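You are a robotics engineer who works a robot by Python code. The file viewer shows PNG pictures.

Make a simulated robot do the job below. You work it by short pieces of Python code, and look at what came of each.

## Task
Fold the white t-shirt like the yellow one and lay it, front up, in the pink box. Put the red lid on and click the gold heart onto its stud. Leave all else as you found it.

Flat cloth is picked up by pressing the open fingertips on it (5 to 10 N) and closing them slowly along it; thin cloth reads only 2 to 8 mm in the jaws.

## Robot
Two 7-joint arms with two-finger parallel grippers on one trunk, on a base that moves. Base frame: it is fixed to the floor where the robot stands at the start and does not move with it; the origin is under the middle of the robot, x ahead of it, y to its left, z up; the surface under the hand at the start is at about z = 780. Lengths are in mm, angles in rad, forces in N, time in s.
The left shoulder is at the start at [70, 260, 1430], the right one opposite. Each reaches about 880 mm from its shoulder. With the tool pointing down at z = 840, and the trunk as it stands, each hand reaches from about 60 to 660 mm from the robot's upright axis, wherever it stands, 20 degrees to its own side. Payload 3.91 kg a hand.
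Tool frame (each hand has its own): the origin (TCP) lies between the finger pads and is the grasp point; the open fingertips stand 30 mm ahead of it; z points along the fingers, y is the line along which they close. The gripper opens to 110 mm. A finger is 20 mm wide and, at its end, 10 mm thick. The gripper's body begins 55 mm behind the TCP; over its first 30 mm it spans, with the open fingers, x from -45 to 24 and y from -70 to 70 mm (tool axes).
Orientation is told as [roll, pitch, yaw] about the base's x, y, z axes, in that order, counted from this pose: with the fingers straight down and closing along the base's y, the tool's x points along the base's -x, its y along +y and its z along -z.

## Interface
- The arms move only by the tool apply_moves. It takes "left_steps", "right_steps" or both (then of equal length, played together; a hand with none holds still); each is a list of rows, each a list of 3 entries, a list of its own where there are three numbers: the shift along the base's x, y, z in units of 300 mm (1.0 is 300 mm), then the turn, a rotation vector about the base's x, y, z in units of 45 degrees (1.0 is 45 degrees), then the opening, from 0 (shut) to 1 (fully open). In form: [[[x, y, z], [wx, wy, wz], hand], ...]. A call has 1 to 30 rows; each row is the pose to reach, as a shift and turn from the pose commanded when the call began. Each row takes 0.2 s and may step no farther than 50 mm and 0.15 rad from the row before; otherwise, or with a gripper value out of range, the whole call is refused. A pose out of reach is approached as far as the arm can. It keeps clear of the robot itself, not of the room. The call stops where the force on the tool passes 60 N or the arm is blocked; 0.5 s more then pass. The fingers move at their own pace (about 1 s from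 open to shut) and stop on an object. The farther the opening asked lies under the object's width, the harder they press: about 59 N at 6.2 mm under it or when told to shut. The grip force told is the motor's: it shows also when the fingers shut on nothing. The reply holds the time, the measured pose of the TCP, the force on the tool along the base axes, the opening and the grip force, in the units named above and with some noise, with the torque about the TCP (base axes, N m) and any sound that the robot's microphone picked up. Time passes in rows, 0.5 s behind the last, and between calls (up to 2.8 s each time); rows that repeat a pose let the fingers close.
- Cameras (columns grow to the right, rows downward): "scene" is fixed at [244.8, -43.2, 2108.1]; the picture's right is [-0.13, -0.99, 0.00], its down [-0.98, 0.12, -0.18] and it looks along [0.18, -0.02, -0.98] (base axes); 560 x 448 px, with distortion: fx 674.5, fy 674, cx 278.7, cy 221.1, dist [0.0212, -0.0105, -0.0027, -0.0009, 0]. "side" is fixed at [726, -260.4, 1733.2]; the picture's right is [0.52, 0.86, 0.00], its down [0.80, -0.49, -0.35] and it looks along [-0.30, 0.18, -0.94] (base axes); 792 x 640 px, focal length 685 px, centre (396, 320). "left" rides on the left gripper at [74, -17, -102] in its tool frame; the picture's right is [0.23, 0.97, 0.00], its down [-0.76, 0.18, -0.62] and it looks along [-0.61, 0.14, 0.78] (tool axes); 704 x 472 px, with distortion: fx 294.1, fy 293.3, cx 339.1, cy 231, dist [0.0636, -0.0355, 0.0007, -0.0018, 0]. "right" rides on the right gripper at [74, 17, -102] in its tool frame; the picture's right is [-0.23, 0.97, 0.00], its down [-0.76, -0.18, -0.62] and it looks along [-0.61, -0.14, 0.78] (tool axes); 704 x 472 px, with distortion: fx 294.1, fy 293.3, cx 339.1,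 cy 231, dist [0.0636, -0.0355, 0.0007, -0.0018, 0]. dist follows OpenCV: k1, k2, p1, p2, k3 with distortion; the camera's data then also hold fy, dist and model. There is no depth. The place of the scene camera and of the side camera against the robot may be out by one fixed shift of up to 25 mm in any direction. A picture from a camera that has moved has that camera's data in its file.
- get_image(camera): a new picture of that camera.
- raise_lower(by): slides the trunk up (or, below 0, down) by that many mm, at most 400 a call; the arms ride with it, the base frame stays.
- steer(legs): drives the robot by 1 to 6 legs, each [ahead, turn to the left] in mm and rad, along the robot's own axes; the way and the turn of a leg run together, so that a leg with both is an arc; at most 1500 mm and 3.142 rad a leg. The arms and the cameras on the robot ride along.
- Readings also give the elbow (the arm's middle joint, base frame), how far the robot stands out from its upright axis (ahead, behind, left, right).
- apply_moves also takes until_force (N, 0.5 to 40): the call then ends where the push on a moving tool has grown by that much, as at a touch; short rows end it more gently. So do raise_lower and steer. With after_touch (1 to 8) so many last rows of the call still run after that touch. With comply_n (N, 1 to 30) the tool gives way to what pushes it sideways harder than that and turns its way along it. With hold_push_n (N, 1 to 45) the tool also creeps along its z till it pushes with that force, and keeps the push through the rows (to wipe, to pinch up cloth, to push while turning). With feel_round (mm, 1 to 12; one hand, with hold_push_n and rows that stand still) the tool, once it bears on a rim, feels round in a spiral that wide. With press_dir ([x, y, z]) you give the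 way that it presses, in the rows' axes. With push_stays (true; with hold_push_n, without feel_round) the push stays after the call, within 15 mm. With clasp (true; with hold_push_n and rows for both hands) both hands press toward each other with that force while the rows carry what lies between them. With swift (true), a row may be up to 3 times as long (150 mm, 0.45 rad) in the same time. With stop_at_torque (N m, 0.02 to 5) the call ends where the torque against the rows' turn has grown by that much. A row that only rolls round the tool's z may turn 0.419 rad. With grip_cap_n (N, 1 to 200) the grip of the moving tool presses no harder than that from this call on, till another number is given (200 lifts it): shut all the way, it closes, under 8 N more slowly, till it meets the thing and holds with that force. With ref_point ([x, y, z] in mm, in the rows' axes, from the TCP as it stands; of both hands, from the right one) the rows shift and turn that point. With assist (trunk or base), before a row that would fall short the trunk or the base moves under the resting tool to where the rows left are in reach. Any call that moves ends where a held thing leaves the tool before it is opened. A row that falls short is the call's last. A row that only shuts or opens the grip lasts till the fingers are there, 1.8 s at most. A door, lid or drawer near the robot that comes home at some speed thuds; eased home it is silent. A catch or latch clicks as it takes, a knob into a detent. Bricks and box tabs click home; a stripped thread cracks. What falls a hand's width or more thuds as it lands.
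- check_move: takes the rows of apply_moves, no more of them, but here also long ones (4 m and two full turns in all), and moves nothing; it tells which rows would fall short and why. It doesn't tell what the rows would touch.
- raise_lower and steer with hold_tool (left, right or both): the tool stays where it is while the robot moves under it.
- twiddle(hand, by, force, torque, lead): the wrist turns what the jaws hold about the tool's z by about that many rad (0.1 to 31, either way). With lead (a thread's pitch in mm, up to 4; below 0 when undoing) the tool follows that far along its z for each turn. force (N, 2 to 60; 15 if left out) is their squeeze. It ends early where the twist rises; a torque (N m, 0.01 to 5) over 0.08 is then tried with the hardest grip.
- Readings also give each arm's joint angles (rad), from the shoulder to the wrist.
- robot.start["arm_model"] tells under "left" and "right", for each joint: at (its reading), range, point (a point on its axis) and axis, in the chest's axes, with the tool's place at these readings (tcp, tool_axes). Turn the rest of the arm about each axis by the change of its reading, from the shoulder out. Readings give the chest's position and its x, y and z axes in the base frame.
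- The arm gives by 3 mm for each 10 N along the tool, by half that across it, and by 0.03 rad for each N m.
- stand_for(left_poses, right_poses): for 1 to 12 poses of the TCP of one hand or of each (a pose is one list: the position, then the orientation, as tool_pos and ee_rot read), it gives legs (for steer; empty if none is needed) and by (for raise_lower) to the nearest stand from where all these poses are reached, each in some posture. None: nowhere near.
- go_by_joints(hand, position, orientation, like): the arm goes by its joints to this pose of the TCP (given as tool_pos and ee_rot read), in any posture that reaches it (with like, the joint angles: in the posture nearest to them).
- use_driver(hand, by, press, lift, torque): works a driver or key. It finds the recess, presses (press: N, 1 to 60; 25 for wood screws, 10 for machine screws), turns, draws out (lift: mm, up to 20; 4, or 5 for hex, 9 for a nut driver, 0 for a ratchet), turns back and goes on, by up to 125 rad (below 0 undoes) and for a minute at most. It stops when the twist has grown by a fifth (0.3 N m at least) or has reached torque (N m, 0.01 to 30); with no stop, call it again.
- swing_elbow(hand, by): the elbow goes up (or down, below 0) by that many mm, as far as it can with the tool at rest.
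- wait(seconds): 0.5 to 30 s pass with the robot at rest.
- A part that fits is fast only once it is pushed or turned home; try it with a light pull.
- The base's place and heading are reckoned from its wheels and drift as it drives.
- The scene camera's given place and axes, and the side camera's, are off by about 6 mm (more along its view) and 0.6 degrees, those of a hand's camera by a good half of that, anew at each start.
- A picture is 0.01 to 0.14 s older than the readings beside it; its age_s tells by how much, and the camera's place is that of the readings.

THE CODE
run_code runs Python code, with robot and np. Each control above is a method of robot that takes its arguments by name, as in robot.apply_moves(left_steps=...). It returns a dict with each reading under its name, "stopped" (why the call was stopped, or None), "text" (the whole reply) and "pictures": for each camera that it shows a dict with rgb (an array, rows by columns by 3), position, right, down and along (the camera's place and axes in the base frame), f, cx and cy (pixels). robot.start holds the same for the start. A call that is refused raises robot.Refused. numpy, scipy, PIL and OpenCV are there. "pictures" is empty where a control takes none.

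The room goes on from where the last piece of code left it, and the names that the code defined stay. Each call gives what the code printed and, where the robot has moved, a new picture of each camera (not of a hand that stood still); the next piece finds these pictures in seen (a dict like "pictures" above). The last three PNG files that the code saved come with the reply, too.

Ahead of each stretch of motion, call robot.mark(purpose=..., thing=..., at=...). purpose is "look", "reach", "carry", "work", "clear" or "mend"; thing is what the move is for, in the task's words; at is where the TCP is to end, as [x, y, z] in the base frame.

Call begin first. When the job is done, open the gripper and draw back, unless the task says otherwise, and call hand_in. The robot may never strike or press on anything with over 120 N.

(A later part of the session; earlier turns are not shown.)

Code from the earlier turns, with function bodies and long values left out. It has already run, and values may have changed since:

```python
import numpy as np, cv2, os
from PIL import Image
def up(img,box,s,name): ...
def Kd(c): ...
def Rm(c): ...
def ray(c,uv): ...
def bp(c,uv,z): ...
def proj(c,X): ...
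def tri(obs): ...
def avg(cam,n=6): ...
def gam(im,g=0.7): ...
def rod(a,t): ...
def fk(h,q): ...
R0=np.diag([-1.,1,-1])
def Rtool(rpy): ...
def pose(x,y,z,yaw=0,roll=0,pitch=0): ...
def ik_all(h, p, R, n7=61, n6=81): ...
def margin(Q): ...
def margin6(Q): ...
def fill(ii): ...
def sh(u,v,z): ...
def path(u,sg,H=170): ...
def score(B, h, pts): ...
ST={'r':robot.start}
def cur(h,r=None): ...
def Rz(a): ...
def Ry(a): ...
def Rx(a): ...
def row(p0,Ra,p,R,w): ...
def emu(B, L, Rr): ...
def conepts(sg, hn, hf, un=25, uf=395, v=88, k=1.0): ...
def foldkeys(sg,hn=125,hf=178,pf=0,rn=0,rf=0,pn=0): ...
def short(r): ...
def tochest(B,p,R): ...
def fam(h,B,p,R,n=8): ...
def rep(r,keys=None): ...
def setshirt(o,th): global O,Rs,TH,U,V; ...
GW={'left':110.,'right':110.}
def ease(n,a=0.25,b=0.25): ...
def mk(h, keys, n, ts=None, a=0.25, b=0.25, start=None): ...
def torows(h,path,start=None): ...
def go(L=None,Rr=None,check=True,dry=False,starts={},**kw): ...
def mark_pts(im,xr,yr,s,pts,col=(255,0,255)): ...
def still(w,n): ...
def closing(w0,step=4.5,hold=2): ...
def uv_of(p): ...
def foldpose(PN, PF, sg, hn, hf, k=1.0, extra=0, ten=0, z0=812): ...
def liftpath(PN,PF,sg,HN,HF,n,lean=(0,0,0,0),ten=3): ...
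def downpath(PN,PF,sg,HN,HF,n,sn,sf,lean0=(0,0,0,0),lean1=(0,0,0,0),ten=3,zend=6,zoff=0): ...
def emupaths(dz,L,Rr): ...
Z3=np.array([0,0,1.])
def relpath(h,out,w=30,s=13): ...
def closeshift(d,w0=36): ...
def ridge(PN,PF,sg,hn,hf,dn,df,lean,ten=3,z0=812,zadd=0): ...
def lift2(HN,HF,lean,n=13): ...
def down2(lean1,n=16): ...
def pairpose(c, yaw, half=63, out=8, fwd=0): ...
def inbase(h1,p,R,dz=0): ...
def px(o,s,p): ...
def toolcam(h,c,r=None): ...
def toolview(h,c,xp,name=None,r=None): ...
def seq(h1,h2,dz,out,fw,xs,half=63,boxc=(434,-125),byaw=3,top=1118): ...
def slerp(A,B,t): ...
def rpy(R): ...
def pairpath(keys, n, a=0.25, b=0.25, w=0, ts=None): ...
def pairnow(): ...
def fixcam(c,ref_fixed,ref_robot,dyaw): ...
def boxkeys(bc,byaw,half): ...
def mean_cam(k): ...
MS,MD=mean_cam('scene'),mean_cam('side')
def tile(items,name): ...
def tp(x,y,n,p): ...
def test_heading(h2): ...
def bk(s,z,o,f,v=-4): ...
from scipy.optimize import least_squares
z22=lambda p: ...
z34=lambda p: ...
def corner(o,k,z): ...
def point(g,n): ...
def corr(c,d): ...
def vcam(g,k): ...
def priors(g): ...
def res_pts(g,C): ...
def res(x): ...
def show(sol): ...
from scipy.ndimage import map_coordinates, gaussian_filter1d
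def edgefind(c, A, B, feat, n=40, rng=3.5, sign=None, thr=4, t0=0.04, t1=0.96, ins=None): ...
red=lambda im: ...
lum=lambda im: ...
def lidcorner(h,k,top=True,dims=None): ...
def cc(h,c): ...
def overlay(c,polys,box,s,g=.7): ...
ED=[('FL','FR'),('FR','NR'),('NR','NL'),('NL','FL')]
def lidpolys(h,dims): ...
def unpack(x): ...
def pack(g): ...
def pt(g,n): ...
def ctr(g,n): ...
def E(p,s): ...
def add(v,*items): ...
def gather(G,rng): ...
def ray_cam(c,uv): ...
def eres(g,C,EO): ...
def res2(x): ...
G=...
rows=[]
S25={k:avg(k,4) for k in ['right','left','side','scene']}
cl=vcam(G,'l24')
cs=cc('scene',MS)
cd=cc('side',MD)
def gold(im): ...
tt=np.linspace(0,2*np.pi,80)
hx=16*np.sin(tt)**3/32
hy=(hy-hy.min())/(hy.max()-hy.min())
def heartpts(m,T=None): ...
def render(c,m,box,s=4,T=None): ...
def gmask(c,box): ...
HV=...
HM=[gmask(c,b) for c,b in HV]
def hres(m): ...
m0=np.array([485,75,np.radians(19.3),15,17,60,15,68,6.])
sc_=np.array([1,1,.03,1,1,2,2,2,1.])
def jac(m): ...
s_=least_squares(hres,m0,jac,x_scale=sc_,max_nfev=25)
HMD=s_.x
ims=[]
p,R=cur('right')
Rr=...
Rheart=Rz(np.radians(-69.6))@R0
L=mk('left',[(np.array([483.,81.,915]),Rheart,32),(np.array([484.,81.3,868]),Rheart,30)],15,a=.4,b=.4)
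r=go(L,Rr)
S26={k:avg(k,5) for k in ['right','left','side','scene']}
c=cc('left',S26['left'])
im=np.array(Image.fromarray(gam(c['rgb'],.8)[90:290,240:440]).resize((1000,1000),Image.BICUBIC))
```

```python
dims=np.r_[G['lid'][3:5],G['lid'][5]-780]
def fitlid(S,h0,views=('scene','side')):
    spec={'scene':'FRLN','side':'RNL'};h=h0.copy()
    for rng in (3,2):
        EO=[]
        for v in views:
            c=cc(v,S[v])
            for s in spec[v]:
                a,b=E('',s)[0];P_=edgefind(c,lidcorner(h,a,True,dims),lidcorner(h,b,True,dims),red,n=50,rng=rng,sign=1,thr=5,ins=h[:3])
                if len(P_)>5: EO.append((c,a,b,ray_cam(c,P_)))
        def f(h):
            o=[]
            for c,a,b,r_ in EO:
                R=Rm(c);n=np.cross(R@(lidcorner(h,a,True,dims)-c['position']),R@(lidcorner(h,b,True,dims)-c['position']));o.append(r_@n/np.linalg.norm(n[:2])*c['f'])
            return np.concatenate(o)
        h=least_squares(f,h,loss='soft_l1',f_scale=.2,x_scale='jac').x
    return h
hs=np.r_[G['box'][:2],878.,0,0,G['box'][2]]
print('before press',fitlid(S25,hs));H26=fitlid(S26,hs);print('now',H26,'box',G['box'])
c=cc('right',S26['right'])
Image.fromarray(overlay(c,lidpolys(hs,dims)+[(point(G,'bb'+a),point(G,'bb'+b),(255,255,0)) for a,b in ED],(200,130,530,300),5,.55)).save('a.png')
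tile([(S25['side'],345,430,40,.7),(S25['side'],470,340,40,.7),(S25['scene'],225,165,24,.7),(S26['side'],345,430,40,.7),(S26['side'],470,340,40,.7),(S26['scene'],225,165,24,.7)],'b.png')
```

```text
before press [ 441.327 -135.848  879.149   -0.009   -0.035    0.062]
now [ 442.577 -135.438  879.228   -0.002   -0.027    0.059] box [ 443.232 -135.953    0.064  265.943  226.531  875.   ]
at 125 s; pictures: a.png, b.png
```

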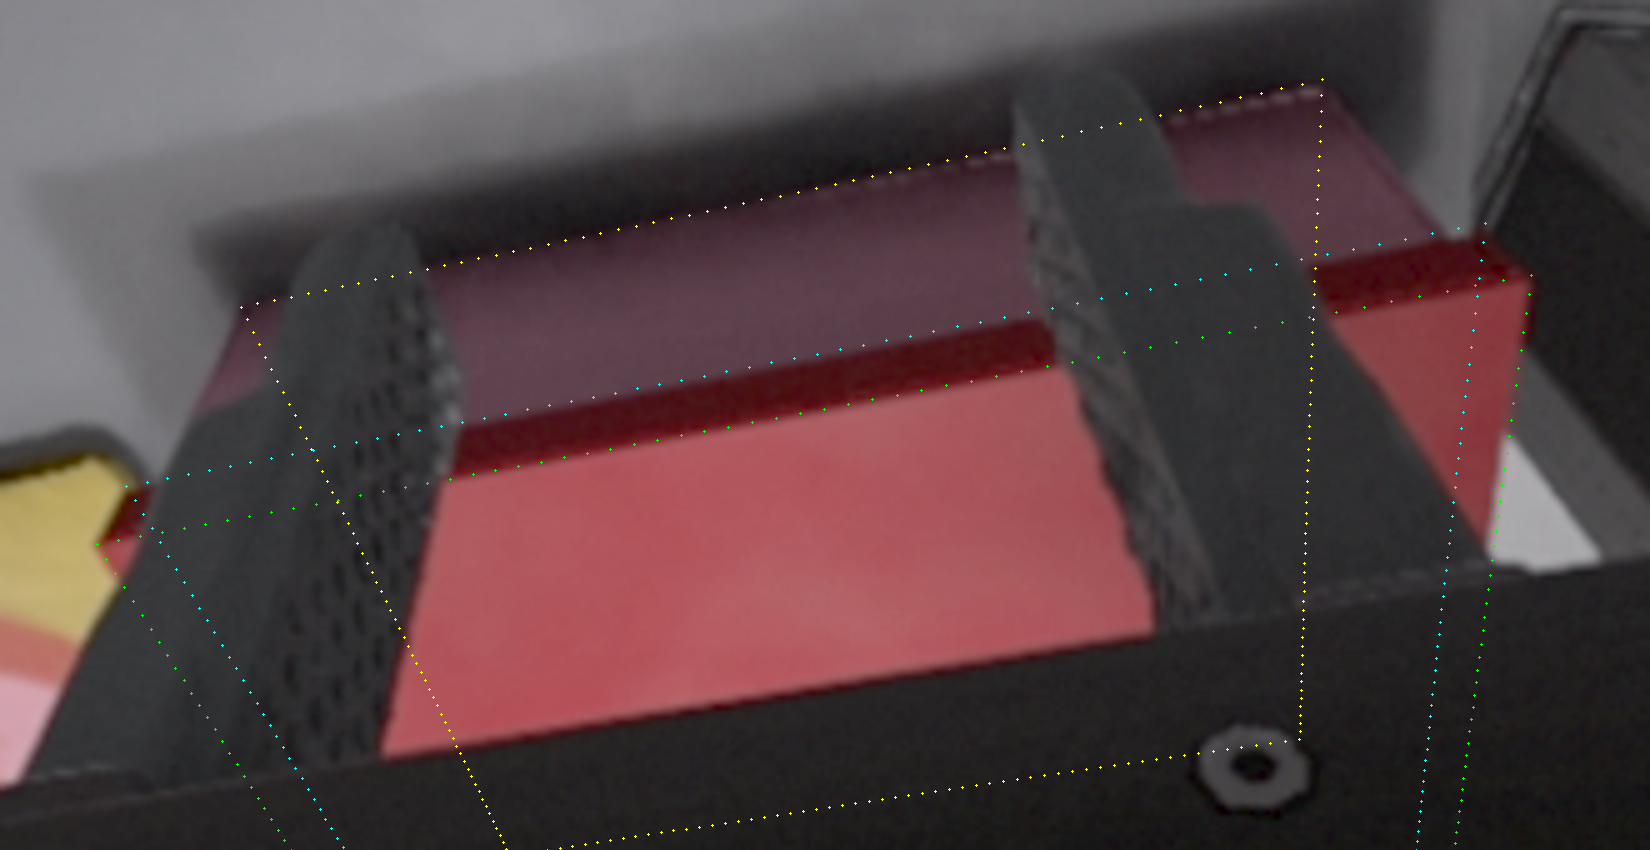

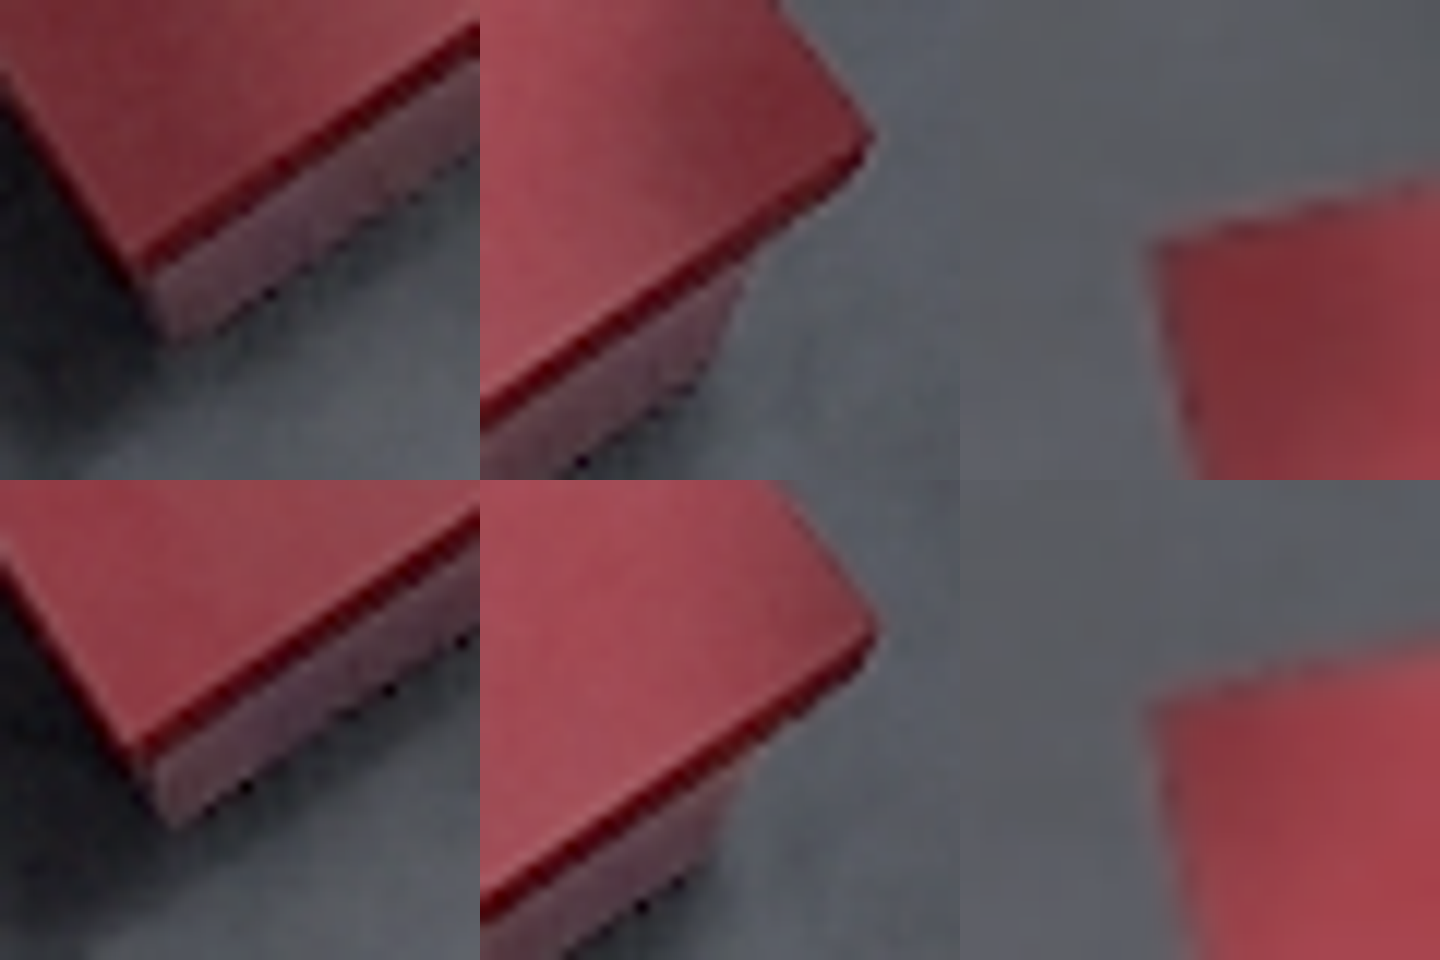

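```python
L=mk('left',[(np.array([484.,81.3,836]),Rheart,24)],4,a=.3,b=.5)
r=go(L,None,grip_cap_n=200)
assert r is not None and r['stopped'] is None
r=rep(robot.apply_moves(left_steps=still(2.6,2)));GW['left']=2.6
S27={k:avg(k,5) for k in ['left']};R27=ST['r']
c=cc('left',S27['left']);im=np.array(Image.fromarray(gam(c['rgb'],.7)[110:310,240:440]).resize((1000,1000),Image.BICUBIC))
for A in heartpts(HMD*[1,1,1,1,0,1,1,1,1]+[0,0,0,0,16,0,0,0,0])[0]:
    for u in (proj(c,A)-[240,110]+.5)*5-.5: cv2.circle(im,(int(u[0]),int(u[1])),1,(0,255,255),-1)
Image.fromarray(im).save('a.png')
```

```text
t=126.6 stopped=None
 left p=[484.0, 81.6, 835.7] rot=[0.0, -0.002, -1.216] F=[0.1, -0.3, 0.1] w=24.3 gf=0.0
    q=[1.19, 0.199, -2.11, 1.607, -0.963, -0.394, 1.986] elb=[547.0, 270.0, 1231.0]
 right p=[444.7, -339.9, 1003.5] rot=[0.005, 0.004, 1.641] F=[-0.1, 0.0, 0.2] w=58.6 gf=0.1
    q=[1.517, 0.757, -1.937, 1.904, -1.206, -0.166, 0.812] elb=[305.0, -503.0, 1358.0]
 base [74.5, 71.8, -0.24] chest [71.8, 68.7, 1385.4] 
 ["left joints allow a turn about the tool's z of: [5.236, -1.222]", 'stops so far: 1, the hardest at 113 N']
t=127.8 stopped=None
 left p=[484.3, 81.0, 835.6] rot=[0.003, 0.007, -1.217] F=[-0.2, -0.3, 0.3] w=5.4 gf=24.9
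    q=[1.192, 0.19, -2.11, 1.6, -0.976, -0.389, 1.991] elb=[547.0, 266.0, 1231.0]
 right p=[444.9, -340.3, 1004.2] rot=[0.005, 0.004, 1.641] F=[0.0, 0.0, 0.3] w=58.6 gf=0.0
    q=[1.517, 0.759, -1.936, 1.904, -1.208, -0.164, 0.81] elb=[305.0, -503.0, 1359.0]
 base [74.5, 71.8, -0.24] chest [71.9, 68.8, 1385.4] 
 ["left joints allow a turn about the tool's z of: [5.236, -1.222]", 'stops so far: 1, the hardest at 113 N']
at 128 s; pictures: scene, left, side, a.png
```

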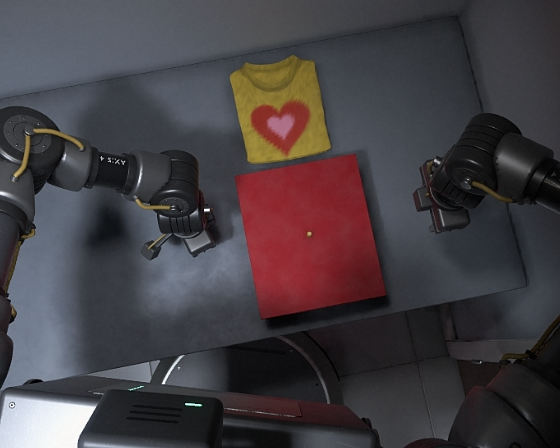

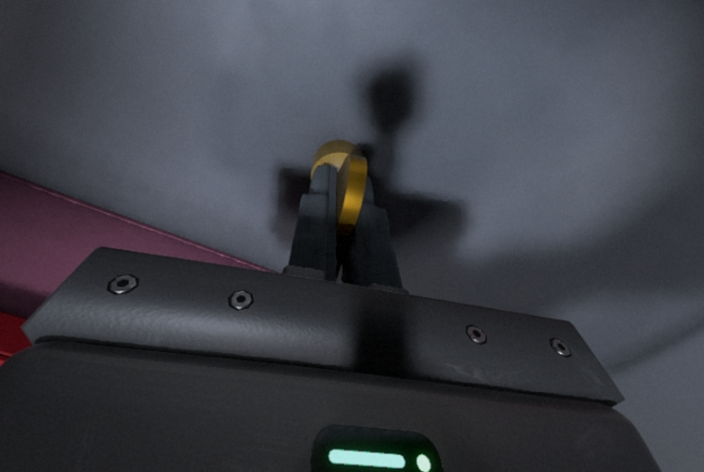

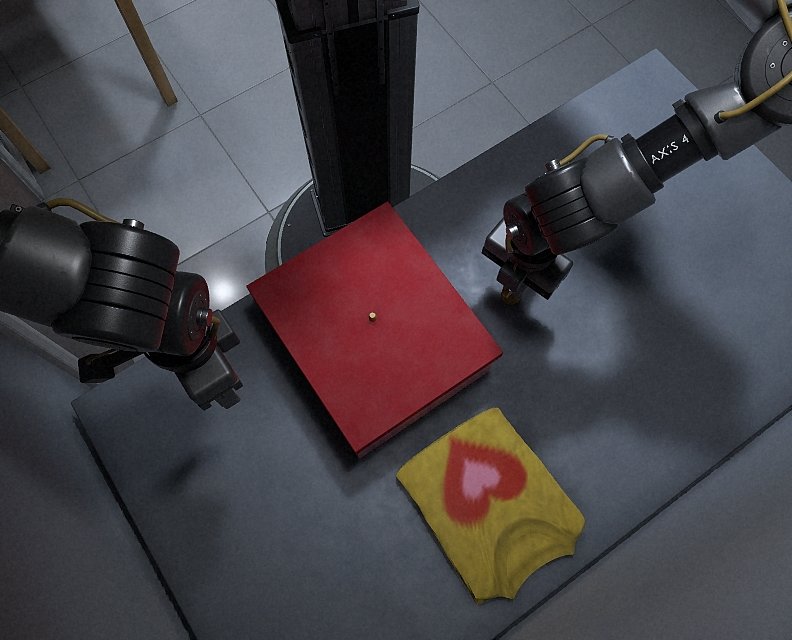

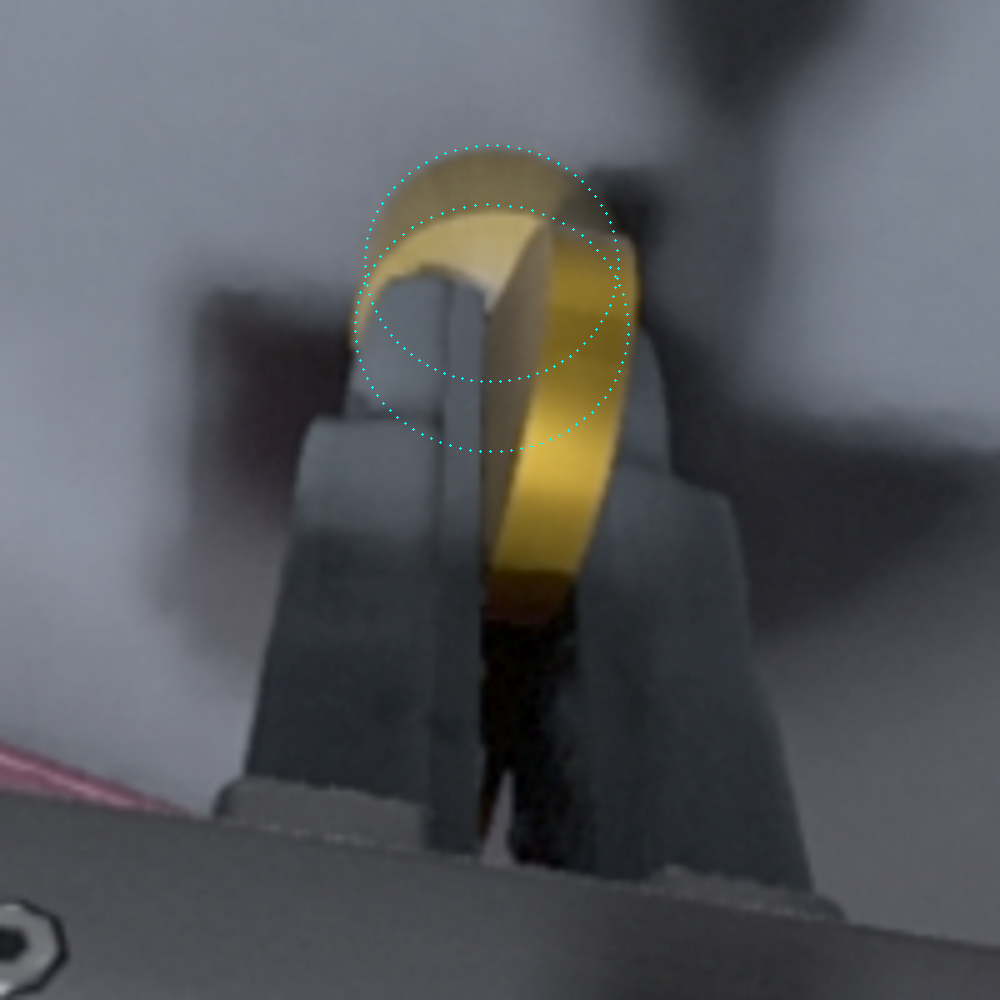

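```python
p,R=cur('left');Rh2=Rz(np.radians(-86.3)+1.217)@R
cam0=toolcam('left',S27['left'])
for off in [(25,25),(30,10),(35,15),(28,0)]:
    tcp=np.array([441+off[0],-135+off[1],964.]);print(off,proj(cam0,Rh2.T@(np.array([441,-135,890.5])-tcp)).round())
pause=np.array([441+32,-135+12,964.])
L=mk('left',[(p+[0,0,40],R,2.6),(p+[-1,-12,112],slerp(R,Rh2,.2),2.6),(np.array([480,-30,972.]),slerp(R,Rh2,.6),2.6),(pause,Rh2,2.6)],16,a=.3,b=.3)
go(L+[(np.array([441,-135,955.]),Rh2,2.6),(np.array([441,-135,920.]),Rh2,2.6),(np.array([441,-135,1010.]),Rh2,30)],None,dry=True)
robot.mark(purpose='carry',thing='gold heart to the stud',at=[441.,-135.,934.])
r=go(L,None)
S28={k:avg(k,6) for k in ['left','side','scene','right']};R28=ST['r']
up(gam(S28['left']['rgb'],.7),(240,110,400,240),9,'a.png')
tile([(S28['side'],345,270,100,.7),(S28['scene'],270,190,70,.7),(S28['left'],310,125,60,.7)],'b.png')
```

```text
(25, 25) [[291. 176.]]
(30, 10) [[288. 153.]]
(35, 15) [[279. 158.]]
(28, 0) [[294. 139.]]
CHECK: every row is in reach
t=131.5 stopped=None
 left p=[472.6, -123.2, 963.9] rot=[-0.002, 0.005, -1.499] F=[-0.2, -0.2, 0.0] w=5.7 gf=25.7
    q=[1.431, -0.293, -1.99, 1.297, -1.175, -0.026, 1.927] elb=[508.0, 89.0, 1323.0]
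 right p=[445.1, -340.5, 1003.8] rot=[0.005, 0.004, 1.641] F=[0.2, -0.1, 0.1] w=58.6 gf=0.1
    q=[1.518, 0.759, -1.936, 1.904, -1.208, -0.164, 0.81] elb=[305.0, -503.0, 1358.0]
 base [74.5, 71.8, -0.24] chest [71.9, 68.6, 1384.7] 
 ["left joints allow a turn about the tool's z of: [5.061, -1.222]", 'stops so far: 1, the hardest at 113 N']
at 131 s; pictures: scene, left, side, a.png, b.png
```

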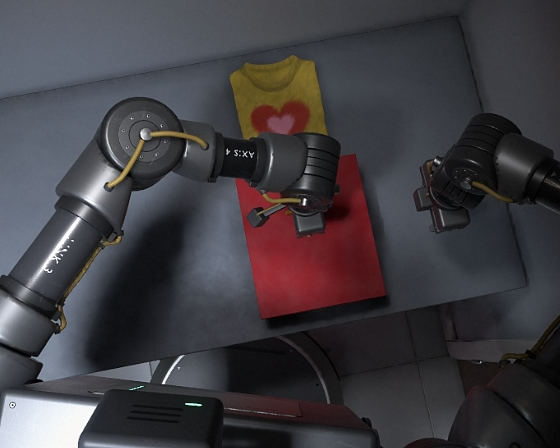

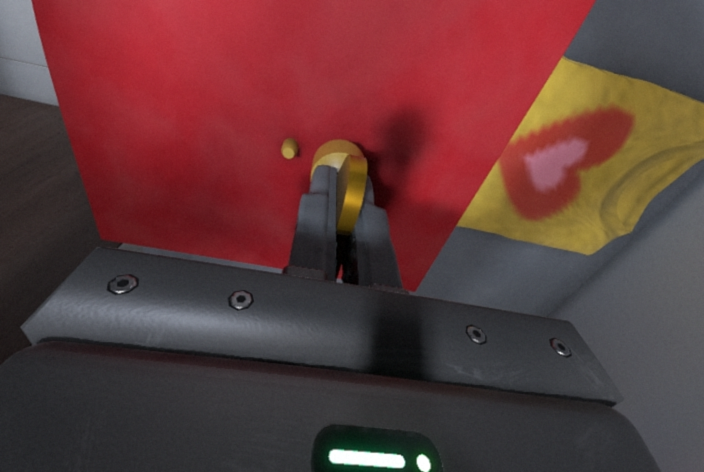

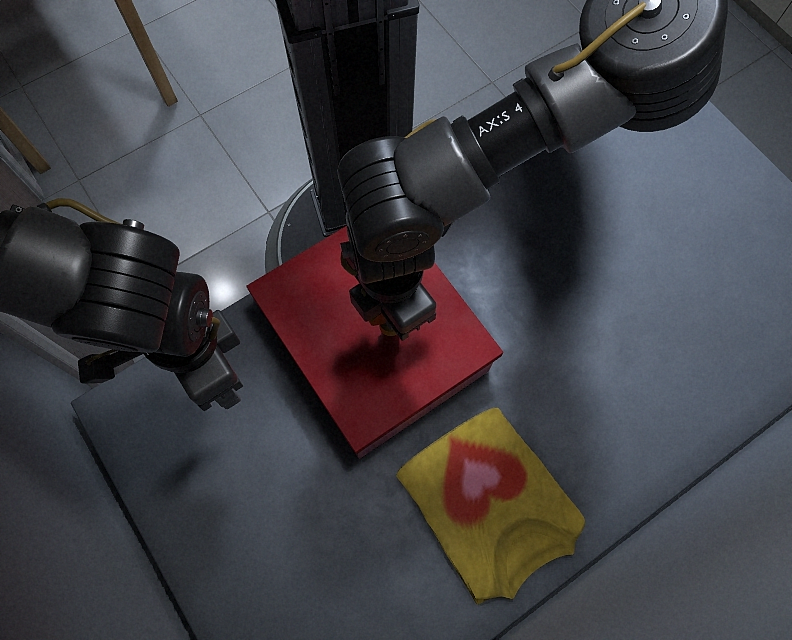

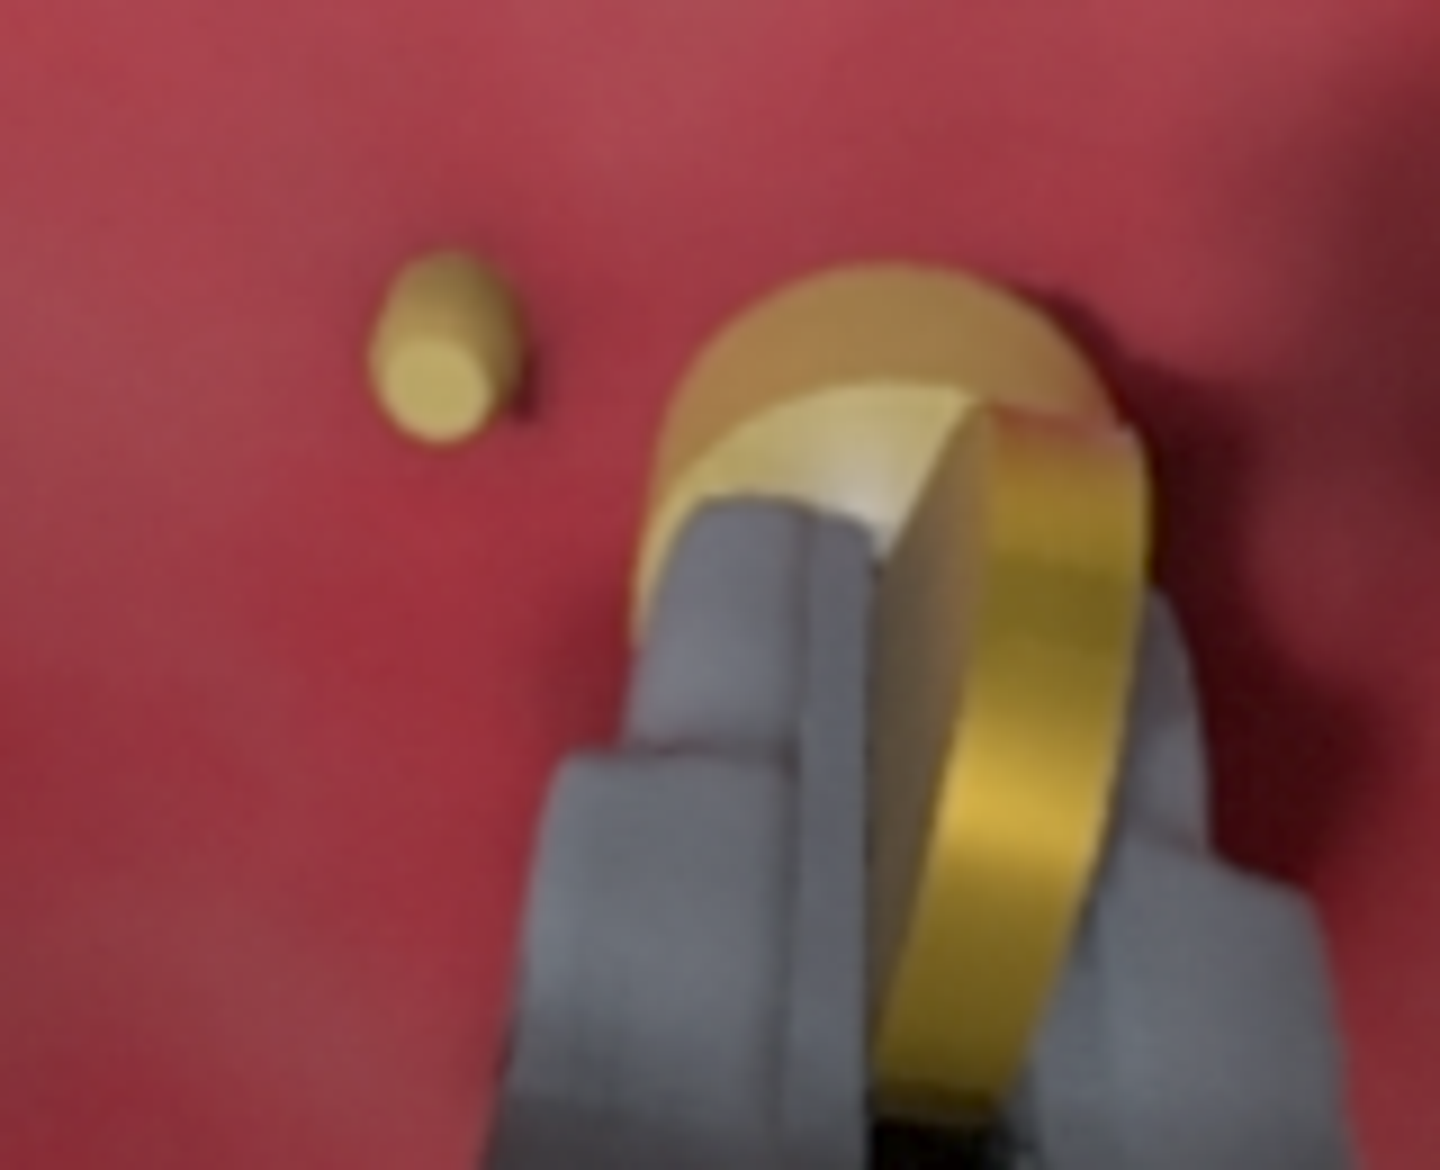

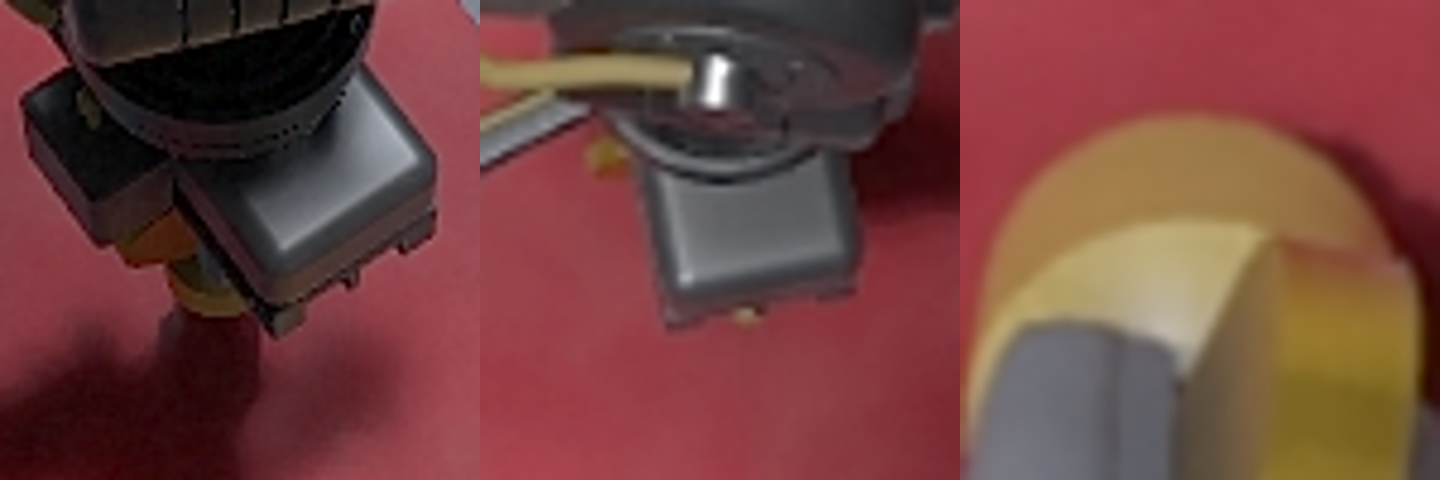

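```python
c=cc('left',S28['left']);p,R=cur('left');zf=p[2]-55.6
Gc=c['rgb'][...,1].astype(float)
def circfit(cen,z,r0,angs,rng):
    pts=[]
    for a in angs:
        d=np.array([np.cos(a),np.sin(a),0]);s=np.arange(r0-rng,r0+rng,.1);uv=proj(c,np.r_[cen,z]+s[:,None]*d)
        g=-gaussian_filter1d(map_coordinates(Gc,[uv[:,1],uv[:,0]],order=1),3,order=1);pts.append((np.r_[cen,z]+s[g.argmax()]*d)[:2])
    pts=np.array(pts);s=least_squares(lambda x:np.linalg.norm(pts-x[:2],axis=1)-x[2],np.r_[cen,r0],loss='soft_l1',f_scale=.1)
    s2=least_squares(lambda x:np.linalg.norm(pts-x[:2],axis=1)-15,cen,loss='soft_l1',f_scale=.1)
    return s.x,np.std(s.fun),s2.x
ft=circfit(p[:2]+[2,-1],zf,15,np.radians(np.linspace(40,165,30)),3.5);print('foot',ft,'tcp',p)
st_top=bp(c,px((240,110),9,(436,391)),890.6);print('stud top',st_top)
sb=circfit(st_top[:2],878,4.8,np.radians(np.linspace(30,150,20)),2);print('stud base',sb)
for z in (888,890.6,893): print(z,bp(c,px((240,110),9,(436,391)),z))
print('lid centre from fixed',H26[:2],'stud by side/scene',tri([(cc('side',S26['side']),(372.3,315.7)),(cc('scene',S26['scene']),(309.3,233.3))]))
im=np.array(Image.fromarray(gam(c['rgb'],.7)[120:200,265:385]).resize((1440,960),Image.BICUBIC))
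for cen,z,r_ in [(ft[0][:2],zf,ft[0][2]),(ft[0][:2],zf+16,ft[0][2]),(st_top[:2],890.6,3.7),(st_top[:2],878,4.8),(st_top[:2],888,4.8)]:
    for u in (proj(c,np.c_[cen[0]+r_*np.cos(tt),cen[1]+r_*np.sin(tt),np.full(80,z)])-[265,120]+.5)*12-.5: cv2.circle(im,(int(u[0]),int(u[1])),1,(0,255,255),-1)
Image.fromarray(im).save('a.png')
```

```text
foot (array([ 474.091, -124.942,   15.105]), np.float64(0.05684544315960643), array([ 474.063, -124.82 ])) tcp [ 472.6 -123.2  963.9]
stud top [ 444.02  -135.059  890.6  ]
stud base (array([ 443.069, -134.339,    3.997]), np.float64(0.20808461963265695), array([ 440.2  , -145.839]))
888 [ 443.899 -136.274  888.   ]
890.6 [ 444.02  -135.059  890.6  ]
893 [ 444.132 -133.938  893.   ]
lid centre from fixed [ 442.577 -135.438] stud by side/scene (array([ 443.961, -135.454,  886.418]), [0.9190875123735213, 0.919087512373497])
at 131 s; pictures: a.png
```

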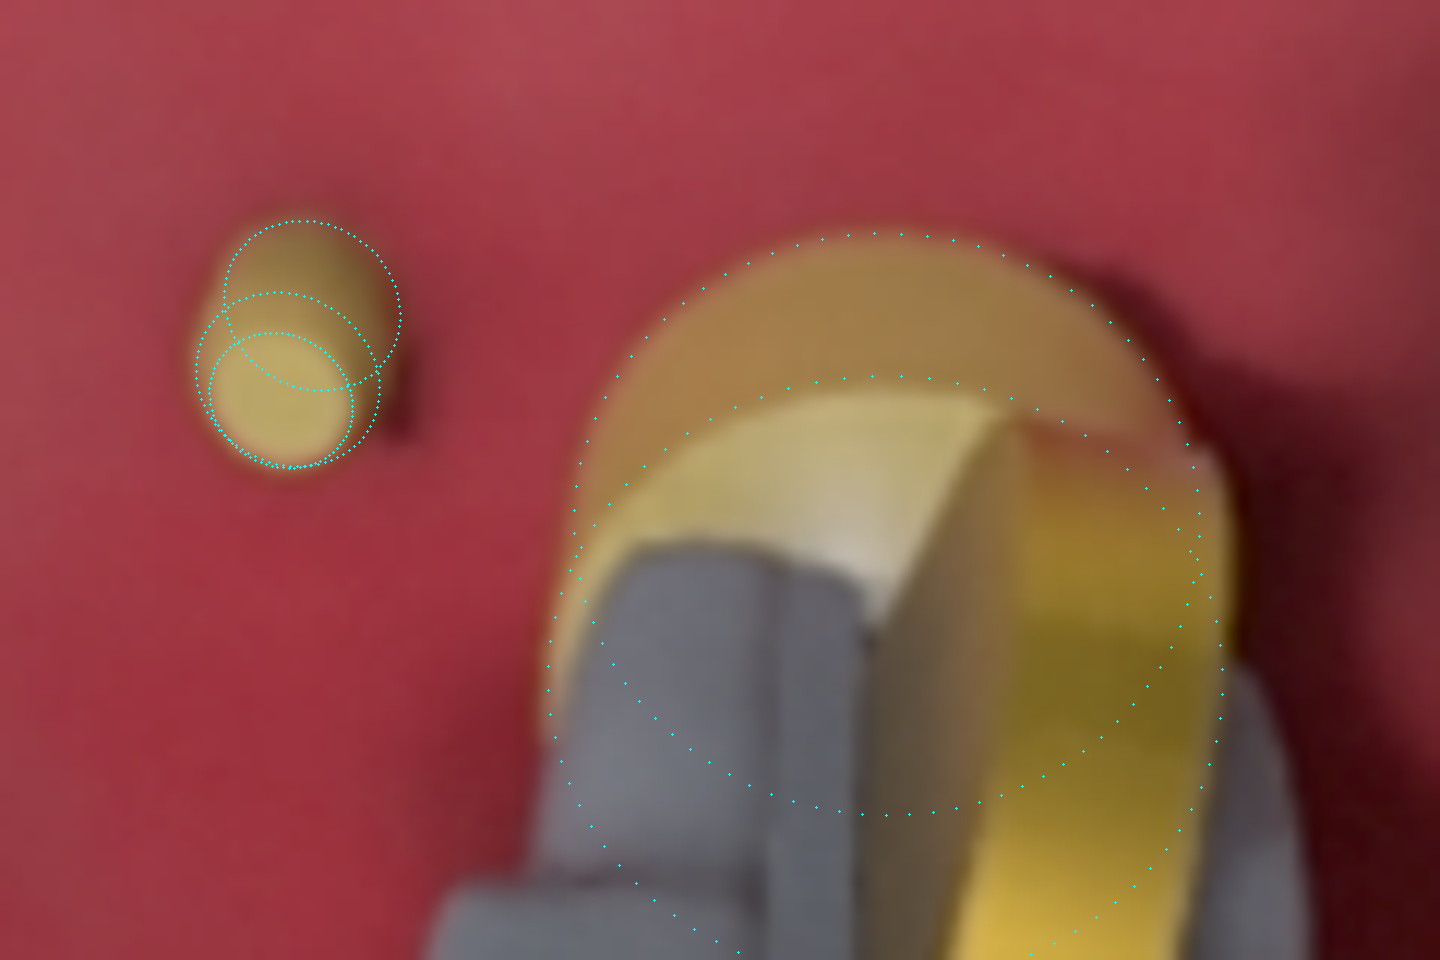

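```python
print(GW)
print(ST['r']['text'])
from PIL import Image
p=robot.get_image(camera='left')
print(p.keys())
```

```text
{'left': np.float64(2.6), 'right': np.float64(60.0)}
time_s: 131.5
left_tool_pos: [472.6, -123.2, 963.9]
left_ee_rot: [-0.002, 0.005, -1.499]
left_contact_force: [-0.2, -0.2, 0.0]
left_wrist_torque: [0.02, -0.01, 0.0]
left_gripper_width: 5.7
left_gripper_force: 25.7
left_joint angles: [1.431, -0.293, -1.99, 1.297, -1.175, -0.026, 1.927]
left_elbow: [508.0, 89.0, 1323.0]
right_tool_pos: [445.1, -340.5, 1003.8]
right_ee_rot: [0.005, 0.004, 1.641]
right_contact_force: [0.2, -0.1, 0.1]
right_wrist_torque: [0.0, 0.01, 0.0]
right_gripper_width: 58.6
right_gripper_force: 0.1
right_joint angles: [1.518, 0.759, -1.936, 1.904, -1.208, -0.164, 0.81]
right_elbow: [305.0, -503.0, 1358.0]
left joints allow a turn about the tool's z of: [5.061, -1.222]
trunk travel left (down, up): [-896.0, 44.0]
robot x, y, heading: [74.5, 71.8, -0.24]
stands out: [530.0, 280.0, 330.0, 580.0]
chest position: [71.9, 68.6, 1384.7]
chest axes: [[0.9709, -0.2395, -0.0002], [0.2395, 0.9709, 0.0002], [0.0002, -0.0003, 1.0]]
stops so far: 1, the hardest at 113 N
dict_keys(['stopped', 'text', 'taken', 'pictures'])
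at 131 s; pictures: none, as the robot has not moved
```

```python
cL=avg('left',6)
Image.fromarray(cL['rgb']).resize((1408,944),Image.BICUBIC).save('L.png')
cs=avg('side',4)
Image.fromarray(cs['rgb']).save('S.png')
c=cc('left',cL)
print(c['position'])
print(proj(c,[[474.1,-124.9,963.9-55.6],[443.9,-135.1,890.6],[443.9,-135.1,878]]))
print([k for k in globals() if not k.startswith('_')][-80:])
```

```text
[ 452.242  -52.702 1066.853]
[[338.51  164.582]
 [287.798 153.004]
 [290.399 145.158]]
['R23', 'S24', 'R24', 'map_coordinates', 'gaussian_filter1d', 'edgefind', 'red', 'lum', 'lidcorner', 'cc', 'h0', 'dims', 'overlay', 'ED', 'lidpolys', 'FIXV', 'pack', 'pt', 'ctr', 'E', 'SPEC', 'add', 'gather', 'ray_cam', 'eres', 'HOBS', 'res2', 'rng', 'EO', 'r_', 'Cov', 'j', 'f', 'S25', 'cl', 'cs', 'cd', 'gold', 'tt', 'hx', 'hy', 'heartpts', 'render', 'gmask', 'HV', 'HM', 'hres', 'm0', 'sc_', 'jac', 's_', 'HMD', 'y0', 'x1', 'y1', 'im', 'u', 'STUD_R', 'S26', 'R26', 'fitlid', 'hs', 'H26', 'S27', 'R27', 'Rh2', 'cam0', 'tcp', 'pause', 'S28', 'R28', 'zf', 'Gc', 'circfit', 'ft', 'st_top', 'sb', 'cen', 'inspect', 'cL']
at 131 s; pictures: L.png, S.png
```

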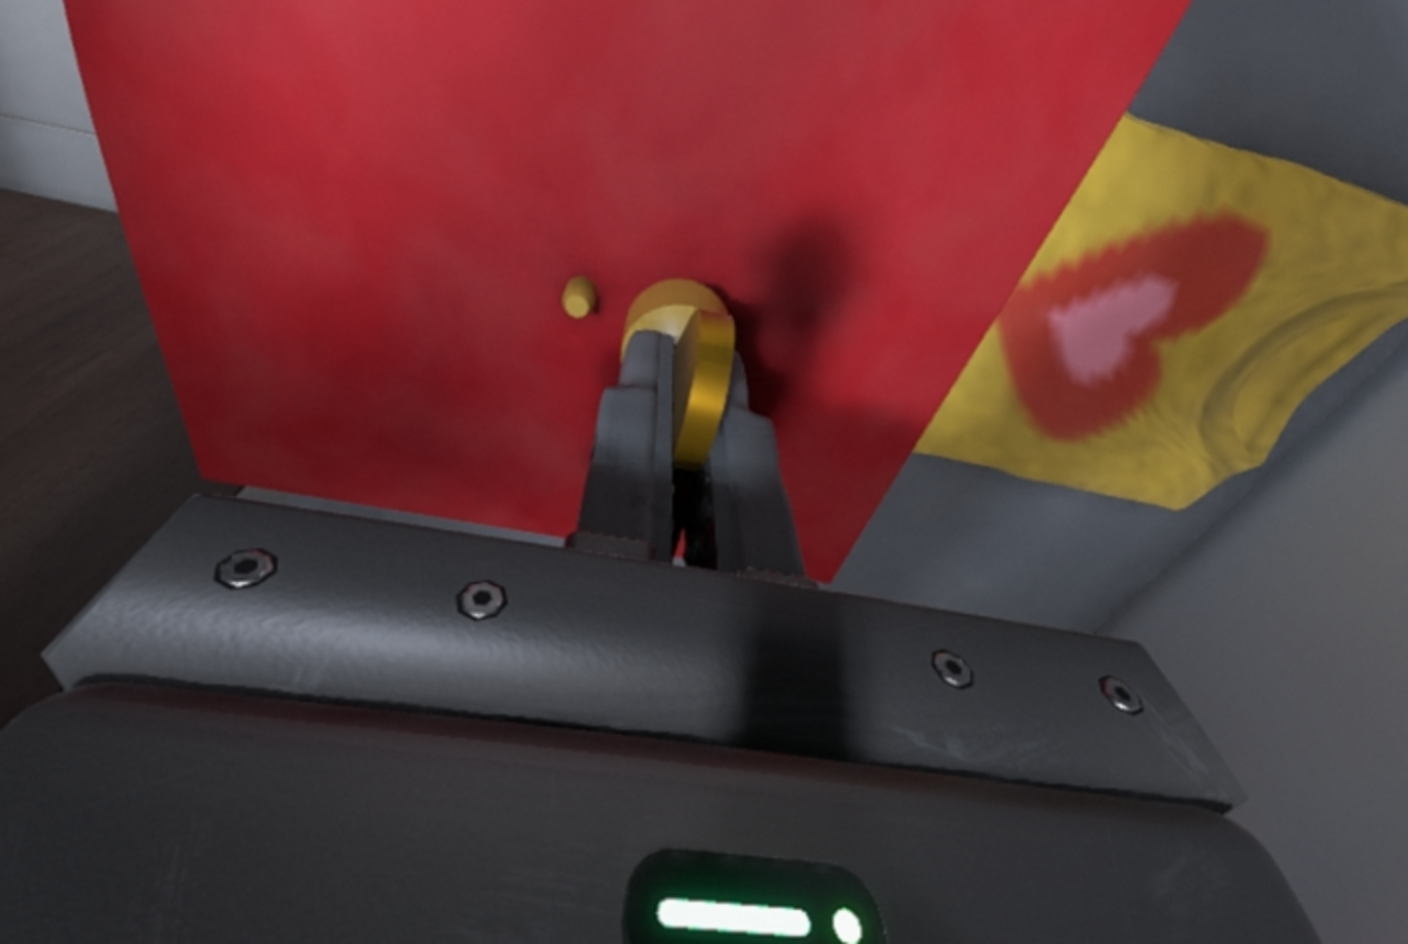

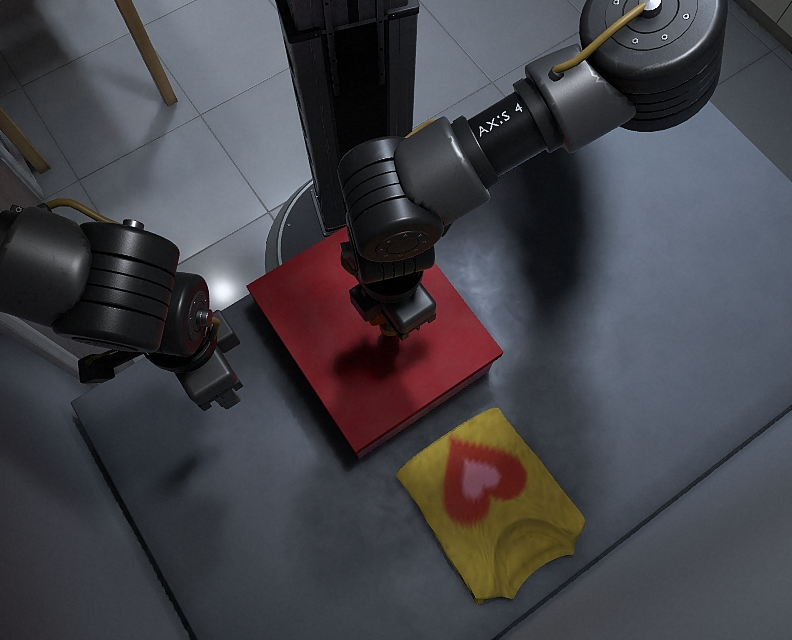

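```python
robot.mark(purpose='carry',thing='gold heart onto its stud',at=[442.4,-133.4,934])
d=np.array([-30.2,-10.2])
rows=[]
n=8
for i in range(1,n+1):
    s=i/n; e=s*s*(3-2*s)
    dz=-13.5*(s**1.6)
    rows.append([[d[0]*e/300,d[1]*e/300,dz/300],[0,0,0],2.6/110])
z=-13.5
for st in [1.8,1.2,1.0]+[0.8]*17:
    z-=st
    rows.append([[d[0]/300,d[1]/300,z/300],[0,0,0],2.6/110])
print(len(rows),963.9+z)
c=robot.check_move(left_steps=rows);print(c['text'][:200])
if 'every row is in reach' in c['text']:
    r=rep(robot.apply_moves(left_steps=rows,until_force=5))
    print(r['left_wrist_torque'])
```

```text
28 932.8
every row is in reach
t=137.5 stopped=None
 left p=[442.8, -133.3, 934.8] rot=[0.0, 0.005, -1.499] F=[-0.3, -1.3, 5.6] w=5.7 gf=25.7
    q=[1.356, -0.349, -2.018, 1.257, -1.159, -0.079, 1.946] elb=[490.0, 74.0, 1298.0]
 right p=[444.8, -340.4, 1004.0] rot=[0.005, 0.004, 1.641] F=[0.1, 0.0, 0.1] w=58.6 gf=0.0
    q=[1.518, 0.759, -1.936, 1.904, -1.208, -0.164, 0.81] elb=[305.0, -503.0, 1358.0]
 base [74.5, 71.8, -0.24] chest [71.4, 68.8, 1384.8] 
 ["left joints allow a turn about the tool's z of: [5.061, -1.222]", 'stops so far: 1, the hardest at 113 N']
[-0.01, -0.05, 0.0]
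at 138 s; pictures: scene, left, side
```

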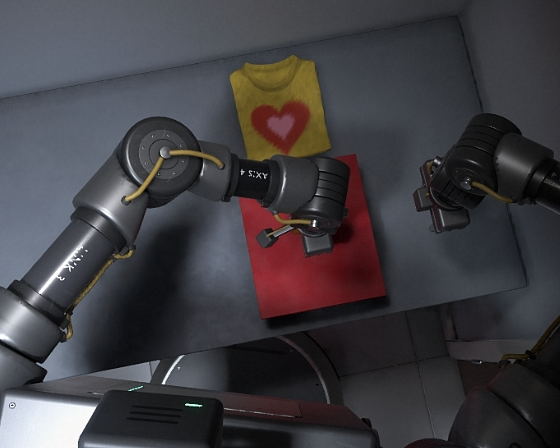

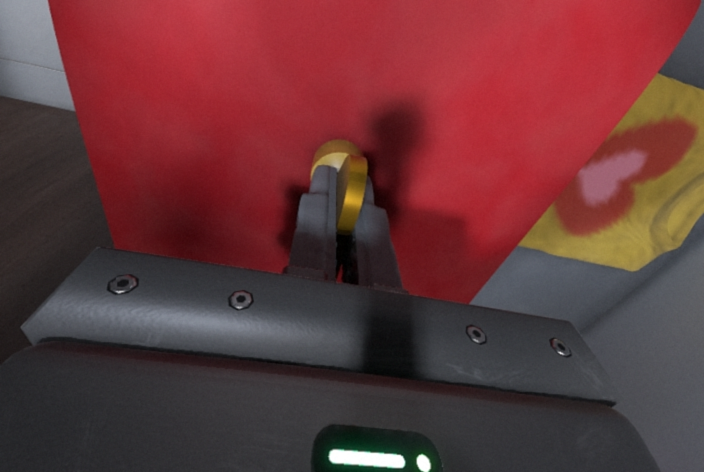

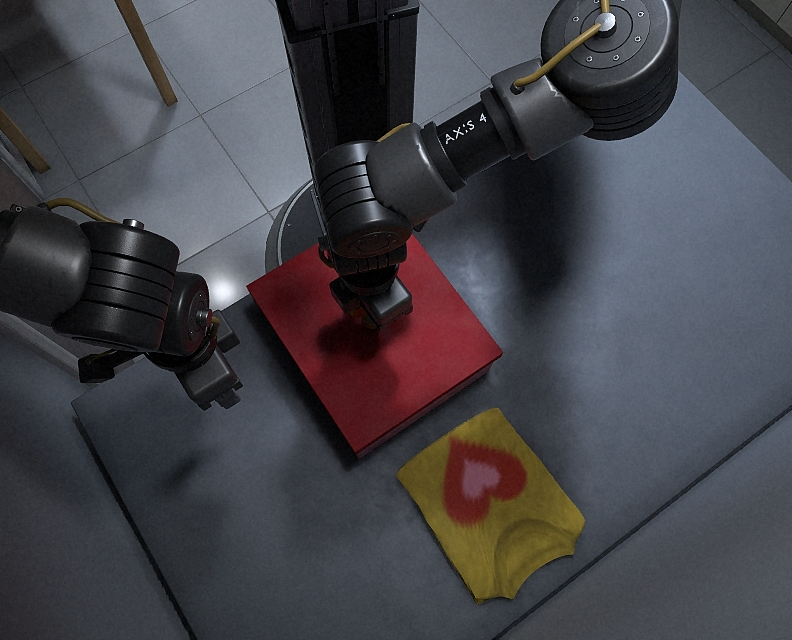

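```python
c2=avg('left',6)
a=cL['rgb'][120:260,280:400];b=c2['rgb'][120:260,280:400]
Image.fromarray(np.hstack([a,b])).resize((240*6,140*6),Image.BICUBIC).save('cmp.png')
```

```text
at 138 s; pictures: cmp.png
```

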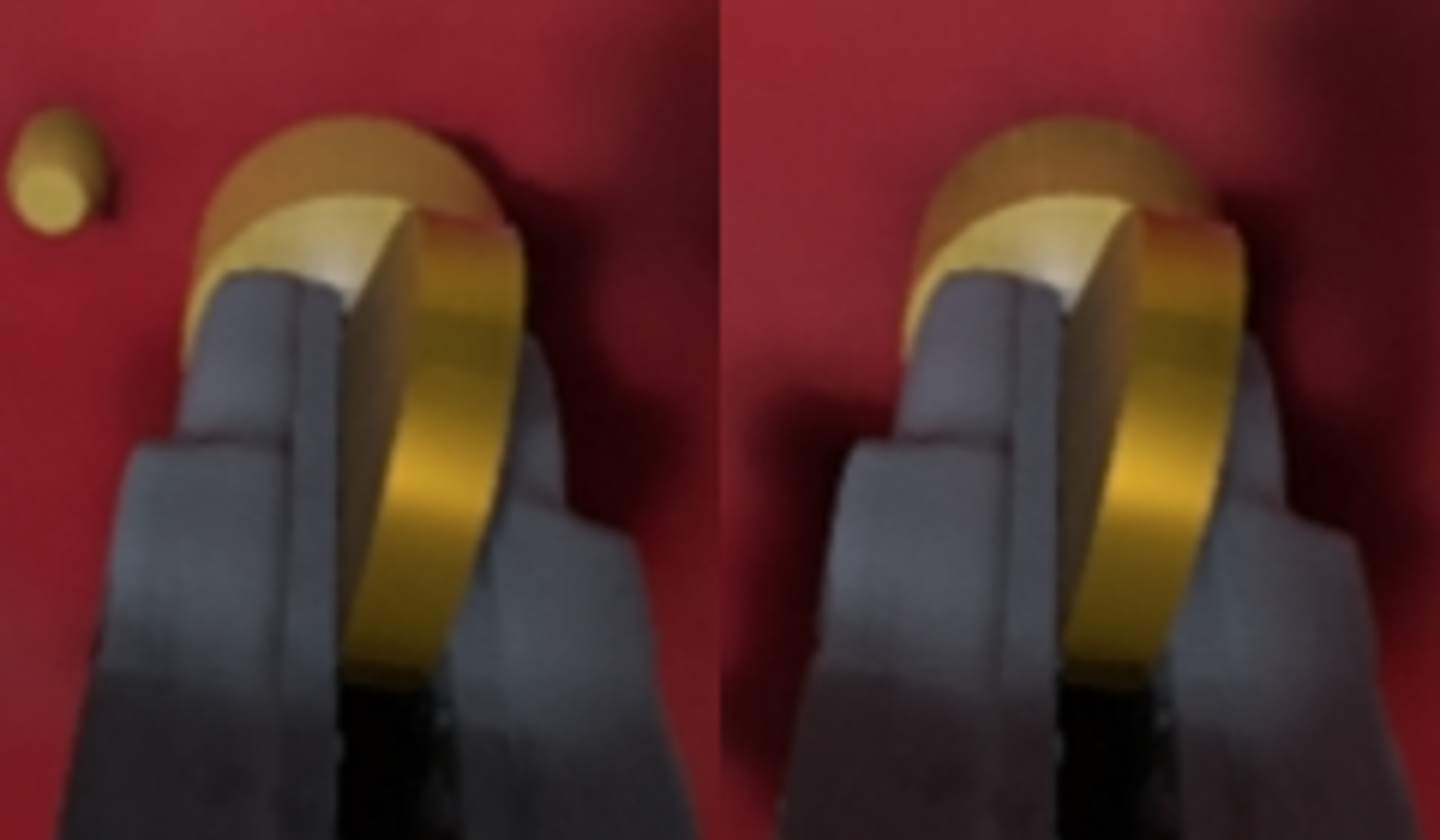

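```python
robot.mark(purpose='work',thing='click the gold heart onto its stud',at=[442.6,-133.3,933])
rows=[[[0,0,-0.55*i/300],[0,0,0],2.6/110] for i in range(1,13)]
r=rep(robot.apply_moves(left_steps=rows,until_force=20))
print(r['left_wrist_torque'])
```

```text
t=140.3 stopped=None
 left p=[442.5, -133.3, 934.0] rot=[0.0, 0.004, -1.499] F=[0.0, -0.3, 19.4] w=5.7 gf=25.2
    q=[1.332, -0.344, -1.993, 1.236, -1.182, -0.103, 1.92] elb=[489.0, 75.0, 1292.0]
 right p=[444.0, -339.9, 1004.4] rot=[0.003, 0.005, 1.641] F=[0.1, -0.1, 0.0] w=58.6 gf=0.2
    q=[1.513, 0.757, -1.937, 1.899, -1.204, -0.168, 0.806] elb=[305.0, -503.0, 1359.0]
 base [74.5, 71.8, -0.24] chest [70.4, 69.7, 1386.9] 
 ["left joints allow a turn about the tool's z of: [5.061, -1.222]", 'stops so far: 1, the hardest at 113 N']
[0.13, -0.01, 0.0]
at 140 s; pictures: scene, side
```

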